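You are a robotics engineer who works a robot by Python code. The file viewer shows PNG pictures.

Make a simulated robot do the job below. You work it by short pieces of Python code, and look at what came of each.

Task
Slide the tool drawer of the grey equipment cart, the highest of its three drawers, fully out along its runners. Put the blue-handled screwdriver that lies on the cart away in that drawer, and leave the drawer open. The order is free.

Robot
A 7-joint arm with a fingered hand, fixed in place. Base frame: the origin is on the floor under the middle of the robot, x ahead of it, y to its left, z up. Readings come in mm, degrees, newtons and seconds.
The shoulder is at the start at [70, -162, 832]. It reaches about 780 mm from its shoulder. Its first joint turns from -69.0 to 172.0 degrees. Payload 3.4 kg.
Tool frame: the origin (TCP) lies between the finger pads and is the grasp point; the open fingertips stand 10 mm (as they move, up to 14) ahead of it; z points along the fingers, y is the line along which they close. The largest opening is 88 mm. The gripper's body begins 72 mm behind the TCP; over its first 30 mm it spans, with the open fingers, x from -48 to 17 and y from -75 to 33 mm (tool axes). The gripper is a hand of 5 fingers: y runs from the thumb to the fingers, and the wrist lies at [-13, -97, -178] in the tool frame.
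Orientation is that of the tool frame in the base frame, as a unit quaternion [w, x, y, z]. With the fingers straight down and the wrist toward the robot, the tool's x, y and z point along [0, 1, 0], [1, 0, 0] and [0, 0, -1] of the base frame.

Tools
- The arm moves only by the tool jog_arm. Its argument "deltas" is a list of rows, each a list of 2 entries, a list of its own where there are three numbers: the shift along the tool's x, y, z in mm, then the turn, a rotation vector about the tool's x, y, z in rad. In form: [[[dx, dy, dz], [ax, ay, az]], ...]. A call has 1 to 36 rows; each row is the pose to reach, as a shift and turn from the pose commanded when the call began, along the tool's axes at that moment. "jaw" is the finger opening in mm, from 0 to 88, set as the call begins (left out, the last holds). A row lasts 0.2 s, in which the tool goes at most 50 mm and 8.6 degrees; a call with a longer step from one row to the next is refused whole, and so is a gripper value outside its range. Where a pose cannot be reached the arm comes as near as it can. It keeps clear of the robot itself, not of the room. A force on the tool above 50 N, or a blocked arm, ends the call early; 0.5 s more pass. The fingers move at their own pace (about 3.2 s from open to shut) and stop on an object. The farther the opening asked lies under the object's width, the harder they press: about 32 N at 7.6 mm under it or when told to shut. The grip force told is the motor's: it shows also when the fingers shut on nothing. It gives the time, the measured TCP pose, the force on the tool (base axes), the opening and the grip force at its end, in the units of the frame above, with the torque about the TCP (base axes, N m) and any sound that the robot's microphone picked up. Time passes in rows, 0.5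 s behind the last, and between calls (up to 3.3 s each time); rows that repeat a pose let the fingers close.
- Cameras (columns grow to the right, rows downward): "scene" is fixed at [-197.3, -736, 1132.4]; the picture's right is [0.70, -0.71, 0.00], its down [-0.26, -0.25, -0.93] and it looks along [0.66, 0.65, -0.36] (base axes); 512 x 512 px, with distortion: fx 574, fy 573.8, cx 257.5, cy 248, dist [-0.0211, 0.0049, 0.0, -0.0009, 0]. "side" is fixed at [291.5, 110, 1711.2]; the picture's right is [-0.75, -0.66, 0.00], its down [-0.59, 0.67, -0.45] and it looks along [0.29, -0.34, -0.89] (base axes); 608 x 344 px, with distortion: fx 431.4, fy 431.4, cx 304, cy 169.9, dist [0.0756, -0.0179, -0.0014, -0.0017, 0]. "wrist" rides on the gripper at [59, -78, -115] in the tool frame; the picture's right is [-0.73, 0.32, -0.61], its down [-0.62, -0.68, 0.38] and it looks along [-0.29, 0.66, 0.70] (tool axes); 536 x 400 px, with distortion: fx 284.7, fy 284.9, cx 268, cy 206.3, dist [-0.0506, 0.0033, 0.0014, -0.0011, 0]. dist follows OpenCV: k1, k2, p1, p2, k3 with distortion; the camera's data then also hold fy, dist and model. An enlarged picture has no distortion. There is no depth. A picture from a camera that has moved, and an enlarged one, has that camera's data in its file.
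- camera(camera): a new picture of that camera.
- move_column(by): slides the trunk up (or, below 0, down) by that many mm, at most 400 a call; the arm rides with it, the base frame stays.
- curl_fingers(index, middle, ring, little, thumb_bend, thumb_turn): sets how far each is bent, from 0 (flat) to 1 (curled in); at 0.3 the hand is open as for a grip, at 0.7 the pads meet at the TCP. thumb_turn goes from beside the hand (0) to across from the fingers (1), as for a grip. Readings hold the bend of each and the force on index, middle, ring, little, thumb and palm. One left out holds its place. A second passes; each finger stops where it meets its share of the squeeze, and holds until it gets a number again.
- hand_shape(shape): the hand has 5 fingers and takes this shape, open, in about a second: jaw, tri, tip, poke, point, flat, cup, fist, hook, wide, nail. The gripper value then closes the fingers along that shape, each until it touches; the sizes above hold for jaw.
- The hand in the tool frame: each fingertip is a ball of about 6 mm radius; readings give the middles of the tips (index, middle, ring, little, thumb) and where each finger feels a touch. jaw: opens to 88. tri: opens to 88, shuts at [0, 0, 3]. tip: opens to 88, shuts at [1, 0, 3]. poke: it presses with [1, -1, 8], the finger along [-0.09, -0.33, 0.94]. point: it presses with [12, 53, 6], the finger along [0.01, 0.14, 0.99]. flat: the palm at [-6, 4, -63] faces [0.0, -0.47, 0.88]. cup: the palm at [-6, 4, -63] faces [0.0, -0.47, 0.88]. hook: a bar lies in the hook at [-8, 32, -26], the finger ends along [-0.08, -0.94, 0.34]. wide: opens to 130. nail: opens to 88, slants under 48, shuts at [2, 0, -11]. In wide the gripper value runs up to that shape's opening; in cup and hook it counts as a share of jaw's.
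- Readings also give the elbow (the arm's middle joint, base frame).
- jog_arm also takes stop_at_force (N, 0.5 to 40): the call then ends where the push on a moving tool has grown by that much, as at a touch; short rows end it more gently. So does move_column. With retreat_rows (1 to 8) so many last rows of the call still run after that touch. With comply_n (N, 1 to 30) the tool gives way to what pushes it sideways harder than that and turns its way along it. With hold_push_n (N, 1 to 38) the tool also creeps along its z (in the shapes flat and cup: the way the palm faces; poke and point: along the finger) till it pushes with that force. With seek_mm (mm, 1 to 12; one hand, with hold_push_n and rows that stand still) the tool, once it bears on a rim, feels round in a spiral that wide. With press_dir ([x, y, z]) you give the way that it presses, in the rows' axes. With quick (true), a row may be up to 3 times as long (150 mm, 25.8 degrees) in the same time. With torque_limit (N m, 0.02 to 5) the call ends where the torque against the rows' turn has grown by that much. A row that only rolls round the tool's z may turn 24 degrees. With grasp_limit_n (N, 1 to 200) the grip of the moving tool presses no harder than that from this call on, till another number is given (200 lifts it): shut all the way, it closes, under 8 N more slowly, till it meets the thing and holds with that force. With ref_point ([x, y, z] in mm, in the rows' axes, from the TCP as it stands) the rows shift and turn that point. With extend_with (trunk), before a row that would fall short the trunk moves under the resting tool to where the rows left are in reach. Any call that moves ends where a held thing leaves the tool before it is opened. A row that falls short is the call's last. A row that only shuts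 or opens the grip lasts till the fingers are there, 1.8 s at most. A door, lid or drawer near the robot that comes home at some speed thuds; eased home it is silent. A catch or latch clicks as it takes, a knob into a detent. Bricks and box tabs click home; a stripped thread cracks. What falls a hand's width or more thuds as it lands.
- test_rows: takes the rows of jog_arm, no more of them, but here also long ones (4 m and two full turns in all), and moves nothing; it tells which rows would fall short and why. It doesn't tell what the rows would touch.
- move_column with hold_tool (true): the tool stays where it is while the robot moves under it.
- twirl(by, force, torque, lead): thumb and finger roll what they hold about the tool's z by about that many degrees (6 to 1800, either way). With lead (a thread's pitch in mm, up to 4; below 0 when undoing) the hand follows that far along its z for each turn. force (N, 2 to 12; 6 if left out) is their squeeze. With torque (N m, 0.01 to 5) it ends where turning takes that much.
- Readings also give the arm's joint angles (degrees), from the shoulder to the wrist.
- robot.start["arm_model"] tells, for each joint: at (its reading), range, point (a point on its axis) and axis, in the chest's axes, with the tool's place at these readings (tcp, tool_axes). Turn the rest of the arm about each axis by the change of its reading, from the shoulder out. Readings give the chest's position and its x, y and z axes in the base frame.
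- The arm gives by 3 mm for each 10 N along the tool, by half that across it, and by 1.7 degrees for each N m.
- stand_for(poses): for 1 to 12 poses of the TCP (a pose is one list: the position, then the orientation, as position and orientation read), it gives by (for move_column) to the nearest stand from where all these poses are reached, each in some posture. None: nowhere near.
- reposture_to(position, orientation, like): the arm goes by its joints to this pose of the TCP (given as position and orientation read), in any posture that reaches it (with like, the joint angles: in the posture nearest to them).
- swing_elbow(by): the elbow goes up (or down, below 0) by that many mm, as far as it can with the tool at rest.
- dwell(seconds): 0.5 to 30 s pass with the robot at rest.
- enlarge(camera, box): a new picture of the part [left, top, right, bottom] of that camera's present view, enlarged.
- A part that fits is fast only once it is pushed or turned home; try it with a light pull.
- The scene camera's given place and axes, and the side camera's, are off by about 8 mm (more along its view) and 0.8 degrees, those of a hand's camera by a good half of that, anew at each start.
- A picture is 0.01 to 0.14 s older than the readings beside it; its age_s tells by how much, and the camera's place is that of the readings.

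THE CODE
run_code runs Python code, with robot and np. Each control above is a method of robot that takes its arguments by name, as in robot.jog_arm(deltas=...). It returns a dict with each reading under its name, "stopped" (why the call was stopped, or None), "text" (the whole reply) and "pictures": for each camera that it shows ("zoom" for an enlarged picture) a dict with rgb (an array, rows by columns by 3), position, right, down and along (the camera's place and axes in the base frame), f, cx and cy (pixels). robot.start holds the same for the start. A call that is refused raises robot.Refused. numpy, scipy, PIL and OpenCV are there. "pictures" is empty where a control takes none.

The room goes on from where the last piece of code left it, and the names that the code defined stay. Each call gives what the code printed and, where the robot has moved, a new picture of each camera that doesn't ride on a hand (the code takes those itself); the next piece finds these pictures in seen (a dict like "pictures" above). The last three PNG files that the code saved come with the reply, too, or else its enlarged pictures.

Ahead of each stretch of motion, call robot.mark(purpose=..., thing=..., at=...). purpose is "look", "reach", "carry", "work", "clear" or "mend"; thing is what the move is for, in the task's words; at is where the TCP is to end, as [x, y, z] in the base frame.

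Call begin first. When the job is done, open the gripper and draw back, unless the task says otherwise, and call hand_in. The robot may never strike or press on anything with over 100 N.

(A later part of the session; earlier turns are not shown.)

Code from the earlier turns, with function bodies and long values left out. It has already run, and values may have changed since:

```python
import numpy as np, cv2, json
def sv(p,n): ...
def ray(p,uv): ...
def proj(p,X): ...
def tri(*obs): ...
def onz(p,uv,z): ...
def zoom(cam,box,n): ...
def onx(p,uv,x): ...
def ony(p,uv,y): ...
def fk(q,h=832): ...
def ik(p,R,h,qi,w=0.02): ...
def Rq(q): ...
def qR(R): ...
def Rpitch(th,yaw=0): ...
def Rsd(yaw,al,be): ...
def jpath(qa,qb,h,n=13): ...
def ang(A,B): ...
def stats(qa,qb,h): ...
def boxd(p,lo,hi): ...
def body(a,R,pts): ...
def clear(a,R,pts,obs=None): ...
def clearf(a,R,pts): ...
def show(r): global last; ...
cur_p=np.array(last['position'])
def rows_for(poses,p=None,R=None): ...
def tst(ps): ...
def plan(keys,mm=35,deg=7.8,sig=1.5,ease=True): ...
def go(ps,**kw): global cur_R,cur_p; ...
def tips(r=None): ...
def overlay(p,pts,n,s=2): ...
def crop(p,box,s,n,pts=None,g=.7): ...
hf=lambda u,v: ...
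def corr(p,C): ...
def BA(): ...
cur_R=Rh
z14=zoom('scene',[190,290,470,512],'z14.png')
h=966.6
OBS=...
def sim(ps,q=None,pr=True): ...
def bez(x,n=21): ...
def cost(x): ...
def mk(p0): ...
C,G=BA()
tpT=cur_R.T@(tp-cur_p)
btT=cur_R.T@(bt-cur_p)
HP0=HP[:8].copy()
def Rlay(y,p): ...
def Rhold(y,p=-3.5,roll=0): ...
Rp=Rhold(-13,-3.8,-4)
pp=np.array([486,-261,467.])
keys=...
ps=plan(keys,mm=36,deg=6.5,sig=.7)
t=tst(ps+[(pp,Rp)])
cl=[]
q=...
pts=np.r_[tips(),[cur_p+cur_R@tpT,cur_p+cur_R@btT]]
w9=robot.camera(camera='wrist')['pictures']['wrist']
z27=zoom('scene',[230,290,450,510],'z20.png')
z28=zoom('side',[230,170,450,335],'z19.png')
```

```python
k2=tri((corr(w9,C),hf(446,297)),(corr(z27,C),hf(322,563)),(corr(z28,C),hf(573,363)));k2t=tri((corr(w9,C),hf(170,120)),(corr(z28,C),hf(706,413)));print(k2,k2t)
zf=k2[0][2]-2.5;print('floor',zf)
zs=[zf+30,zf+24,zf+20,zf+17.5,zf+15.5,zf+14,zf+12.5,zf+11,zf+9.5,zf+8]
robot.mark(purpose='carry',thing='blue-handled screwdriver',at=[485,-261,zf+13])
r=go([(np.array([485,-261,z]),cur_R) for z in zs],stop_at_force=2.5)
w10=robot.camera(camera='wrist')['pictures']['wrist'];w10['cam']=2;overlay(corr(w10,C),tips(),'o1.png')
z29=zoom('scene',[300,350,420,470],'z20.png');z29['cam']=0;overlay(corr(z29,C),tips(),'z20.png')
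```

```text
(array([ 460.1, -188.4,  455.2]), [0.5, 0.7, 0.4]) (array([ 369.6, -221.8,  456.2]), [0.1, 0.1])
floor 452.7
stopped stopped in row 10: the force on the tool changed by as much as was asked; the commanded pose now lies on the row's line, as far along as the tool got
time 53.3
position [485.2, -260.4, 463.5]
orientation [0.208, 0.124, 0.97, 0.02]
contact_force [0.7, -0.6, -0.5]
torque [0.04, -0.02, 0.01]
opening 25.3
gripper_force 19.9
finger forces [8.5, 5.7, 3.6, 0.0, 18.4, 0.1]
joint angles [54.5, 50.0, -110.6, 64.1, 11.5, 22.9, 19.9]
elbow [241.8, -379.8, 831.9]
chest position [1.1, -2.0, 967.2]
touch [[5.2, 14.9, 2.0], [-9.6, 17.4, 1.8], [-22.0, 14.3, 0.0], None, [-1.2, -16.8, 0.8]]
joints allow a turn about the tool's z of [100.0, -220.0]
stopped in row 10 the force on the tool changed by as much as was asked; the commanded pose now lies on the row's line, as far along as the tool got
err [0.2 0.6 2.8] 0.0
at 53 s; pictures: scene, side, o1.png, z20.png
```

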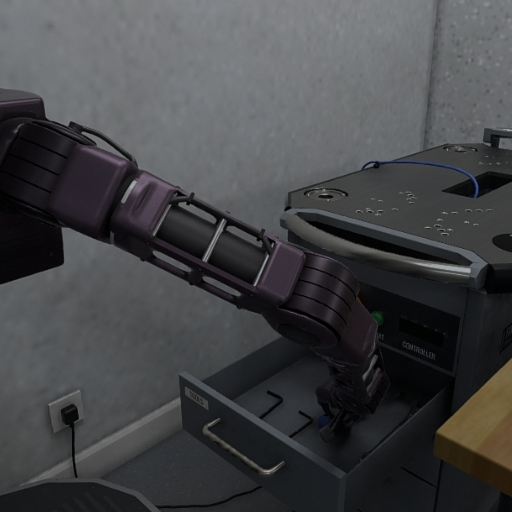

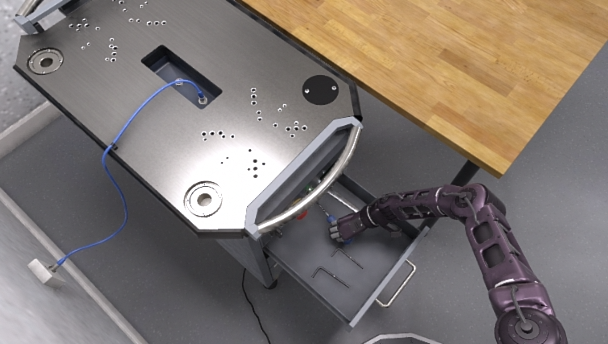

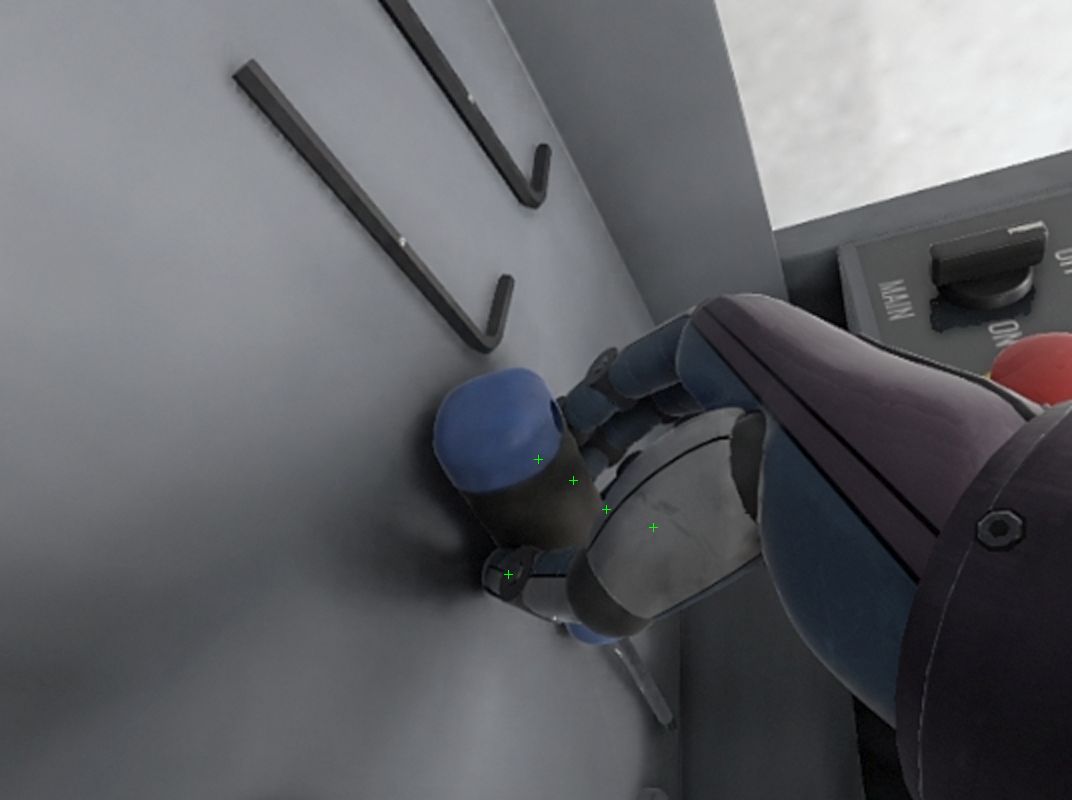

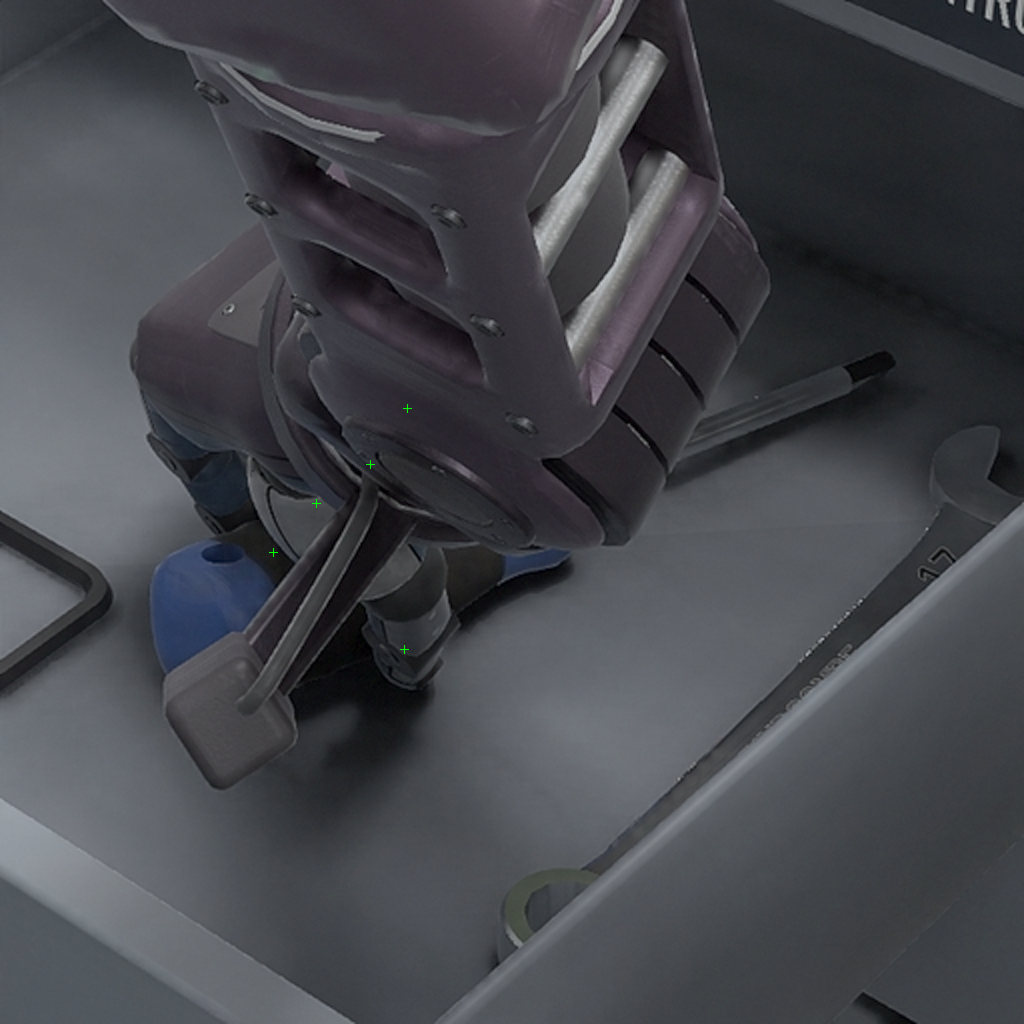

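```python
HP=HP0
end=np.array([420,-262,650.])
def mk2(): return [(cur_p+[0,0,10],cur_R),(cur_p+[-1,0,28],cur_R)]+plan([(cur_p+[-1,0,28],cur_R),(cur_p+[-8,0,75],cur_R),(end,cur_R)],mm=36,sig=.7)
t=tst(mk2());print(t);sim(mk2());assert t.startswith('every')
robot.mark(purpose='clear',thing='blue-handled screwdriver',at=end.tolist())
r=go([(cur_p,cur_R)],jaw=44)
assert r['opening']>40
r=go(mk2(),jaw=88)
w11=robot.camera(camera='wrist')['pictures']['wrist'];w11['cam']=2;overlay(corr(w11,C),[G['estop']],'o1.png')
z30=zoom('scene',[190,290,470,512],'z20.png');z30['cam']=0;overlay(z30,[[0,0,-5000]],'z20.png')
z31=zoom('side',[230,170,450,335],'z19.png');z31['cam']=1;overlay(z31,[[0,0,-5000]],'z19.png')
# has the drawer stayed at its stop?
g=lambda p:cv2.cvtColor(np.asarray(p['rgb']).astype(np.uint8),cv2.COLOR_RGB2GRAY)
m=cv2.matchTemplate(g(z30),g(z14)[400:445,125:185],cv2.TM_CCOEFF_NORMED);print('handle now at',cv2.minMaxLoc(m)[1::2],'was (125,400)')
```

```text
every row is in reach
[ 485. -260.  474.] [  56.   51. -112.   66.   11.   22.   21.] 0.0 wd 509 elb [ 242. -385.  839.] dfront 32
[ 484. -260.  492.] [  60.   54. -114.   71.   10.   20.   23.] 0.0 wd 497 elb [ 240. -395.  855.] dfront 32
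[ 480. -260.  512.] [  64.   57. -117.   77.    9.   18.   25.] 0.0 wd 481 elb [ 236. -406.  872.] dfront 34
[ 471. -261.  546.] [  72.   61. -123.   87.    7.   15.   28.] 0.0 wd 455 elb [ 226. -421.  901.] dfront 49
[ 457. -261.  578.] [  82.   66. -130.   95.    4.   12.   32.] 0.0 wd 427 elb [ 213. -434.  929.] dfront 70
[ 441. -261.  609.] [  96.   69. -142.  103.    1.   10.   36.] 0.1 wd 400 elb [ 197. -444.  957.] push 72
[ 427. -262.  636.] [ 105.   74. -147.  109.  -23.   10.   60.] 0.3 wd 378 elb [ 174. -453.  970.] push 75
[ 420. -262.  650.] [ 109.   77. -147.  112.  -43.   12.   79.] 0.3 wd 366 elb [ 157. -459.  971.] push 76
stopped None
time 54.4
position [485.4, -260.3, 463.6]
orientation [0.209, 0.124, 0.97, 0.019]
contact_force [-0.3, 0.8, 0.0]
torque [0.03, 0.0, 0.01]
opening 44.5
gripper_force 0.1
finger forces [0.0, 0.0, 0.0, 0.0, 0.5, 0.0]
joint angles [54.5, 50.0, -110.6, 64.2, 11.5, 22.8, 19.9]
elbow [242.5, -379.0, 833.9]
chest position [1.1, -2.0, 967.3]
mean force [-0.05, 0.0, 0.61]
touch [None, None, None, None, [2.3, -33.4, 10.0]]
joints allow a turn about the tool's z of [100.0, -220.0]
err [0.2 0.1 0.1] 0.16
stopped None
time 56.7
position [420.9, -263.9, 651.1]
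orientation [0.209, 0.124, 0.97, 0.02]
contact_force [-0.2, 0.4, -0.5]
torque [0.02, 0.03, 0.03]
opening 85.1
gripper_force 0.0
finger forces [0.0, 0.1, 0.0, 0.0, 0.0, 0.1]
joint angles [109.8, 77.1, -148.2, 112.7, -43.2, 11.2, 79.5]
elbow [159.3, -458.1, 974.4]
chest position [0.9, -2.3, 967.3]
joints allow a turn about the tool's z of [100.0, -180.0]
err [ 0.9 -1.9  1.1] 0.11
handle now at (0.9794425368309021, (125, 400)) was (125,400)
at 57 s; pictures: scene, side, o1.png, z20.png, z19.png
```

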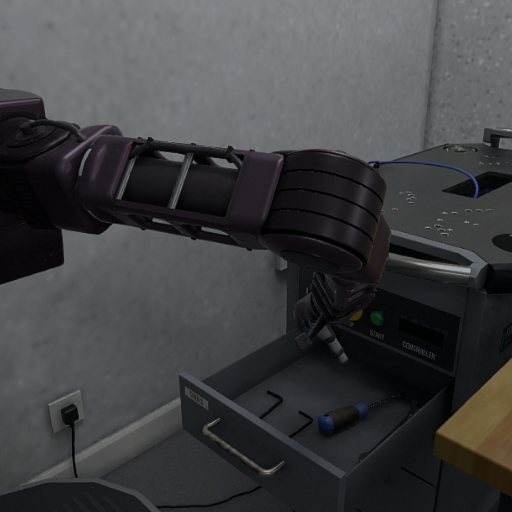

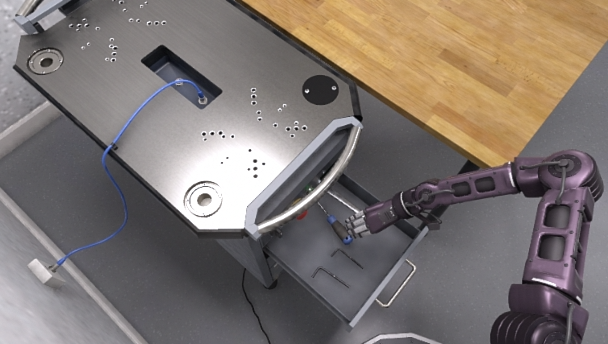

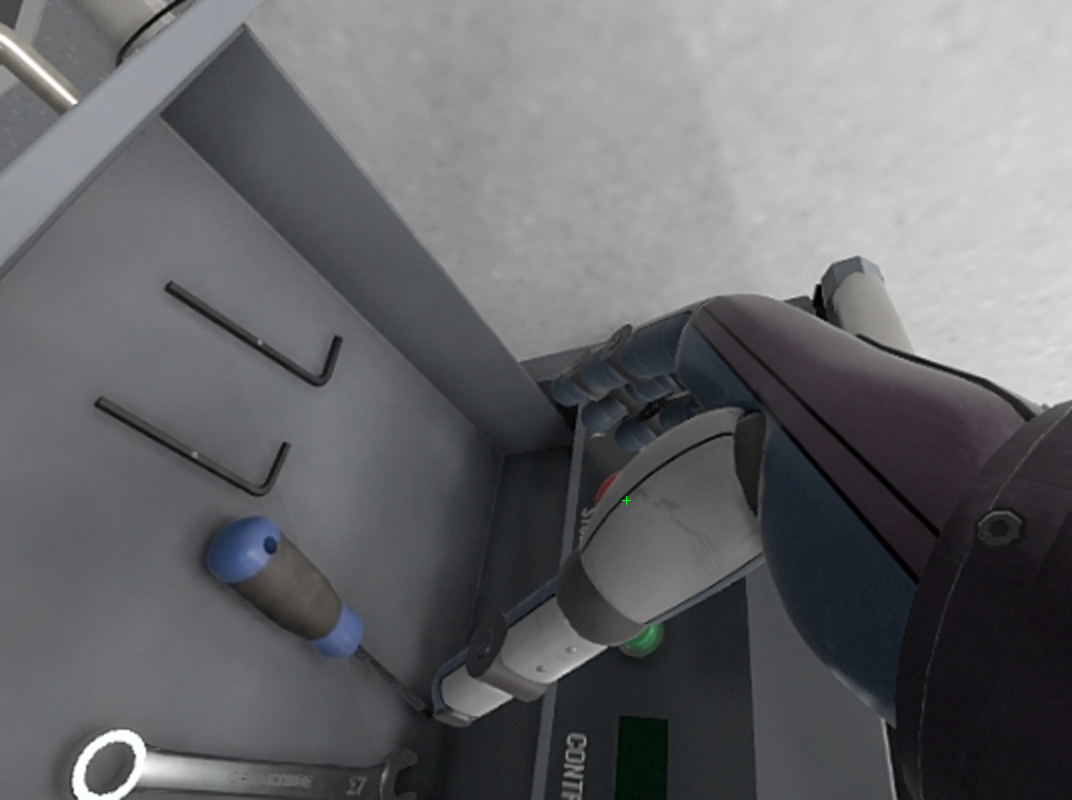

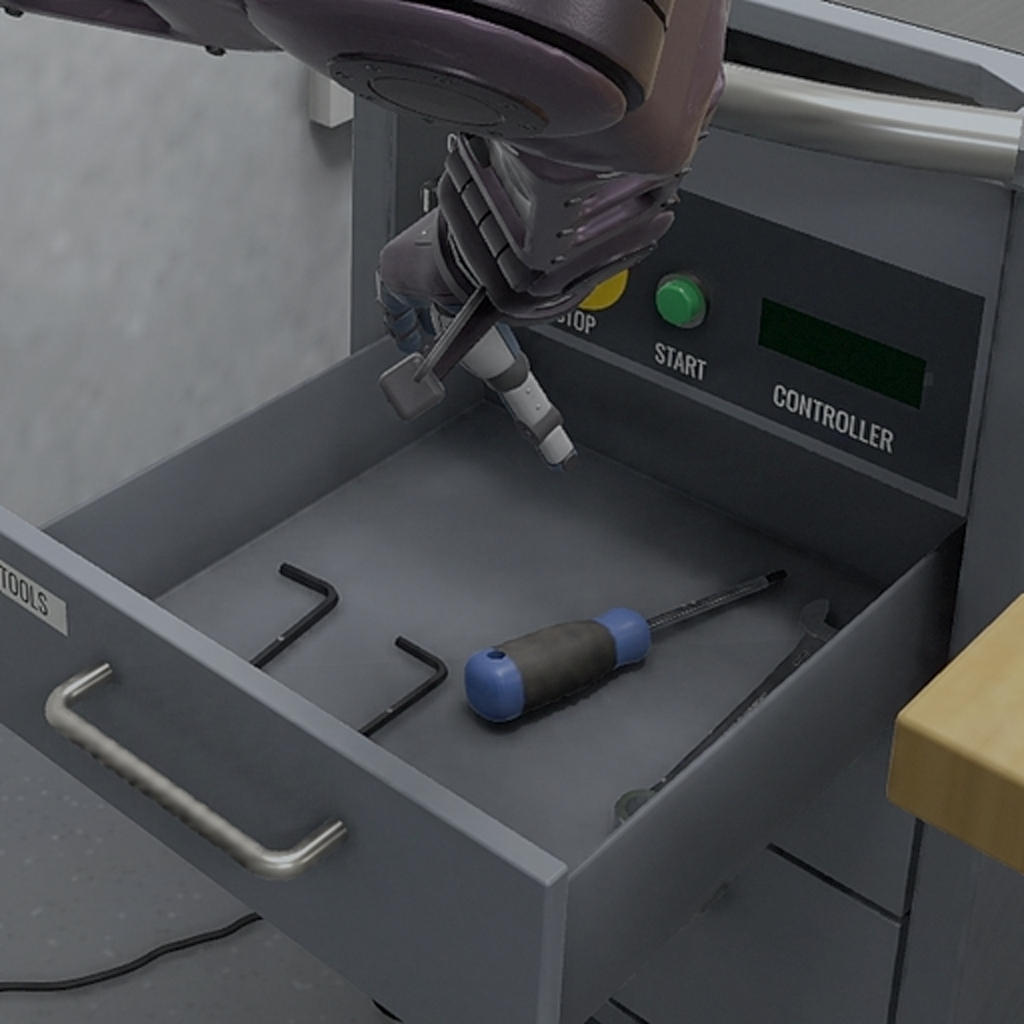

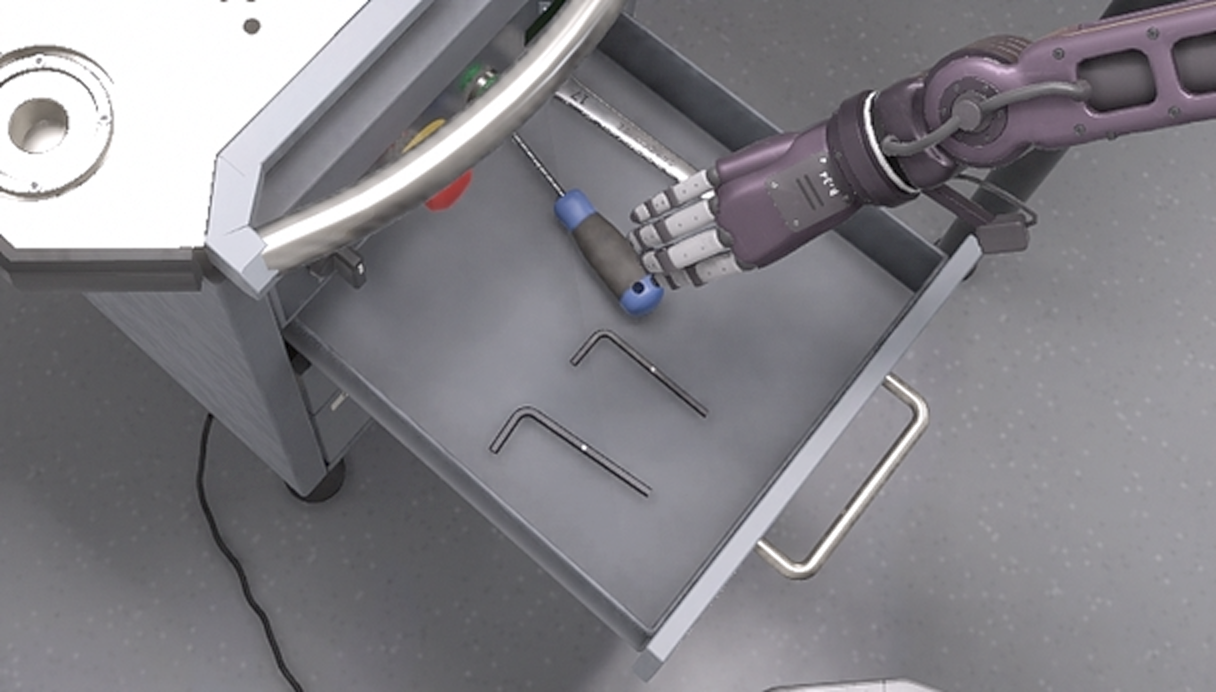

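Request:
hand_in()

```text
Handed in.
```

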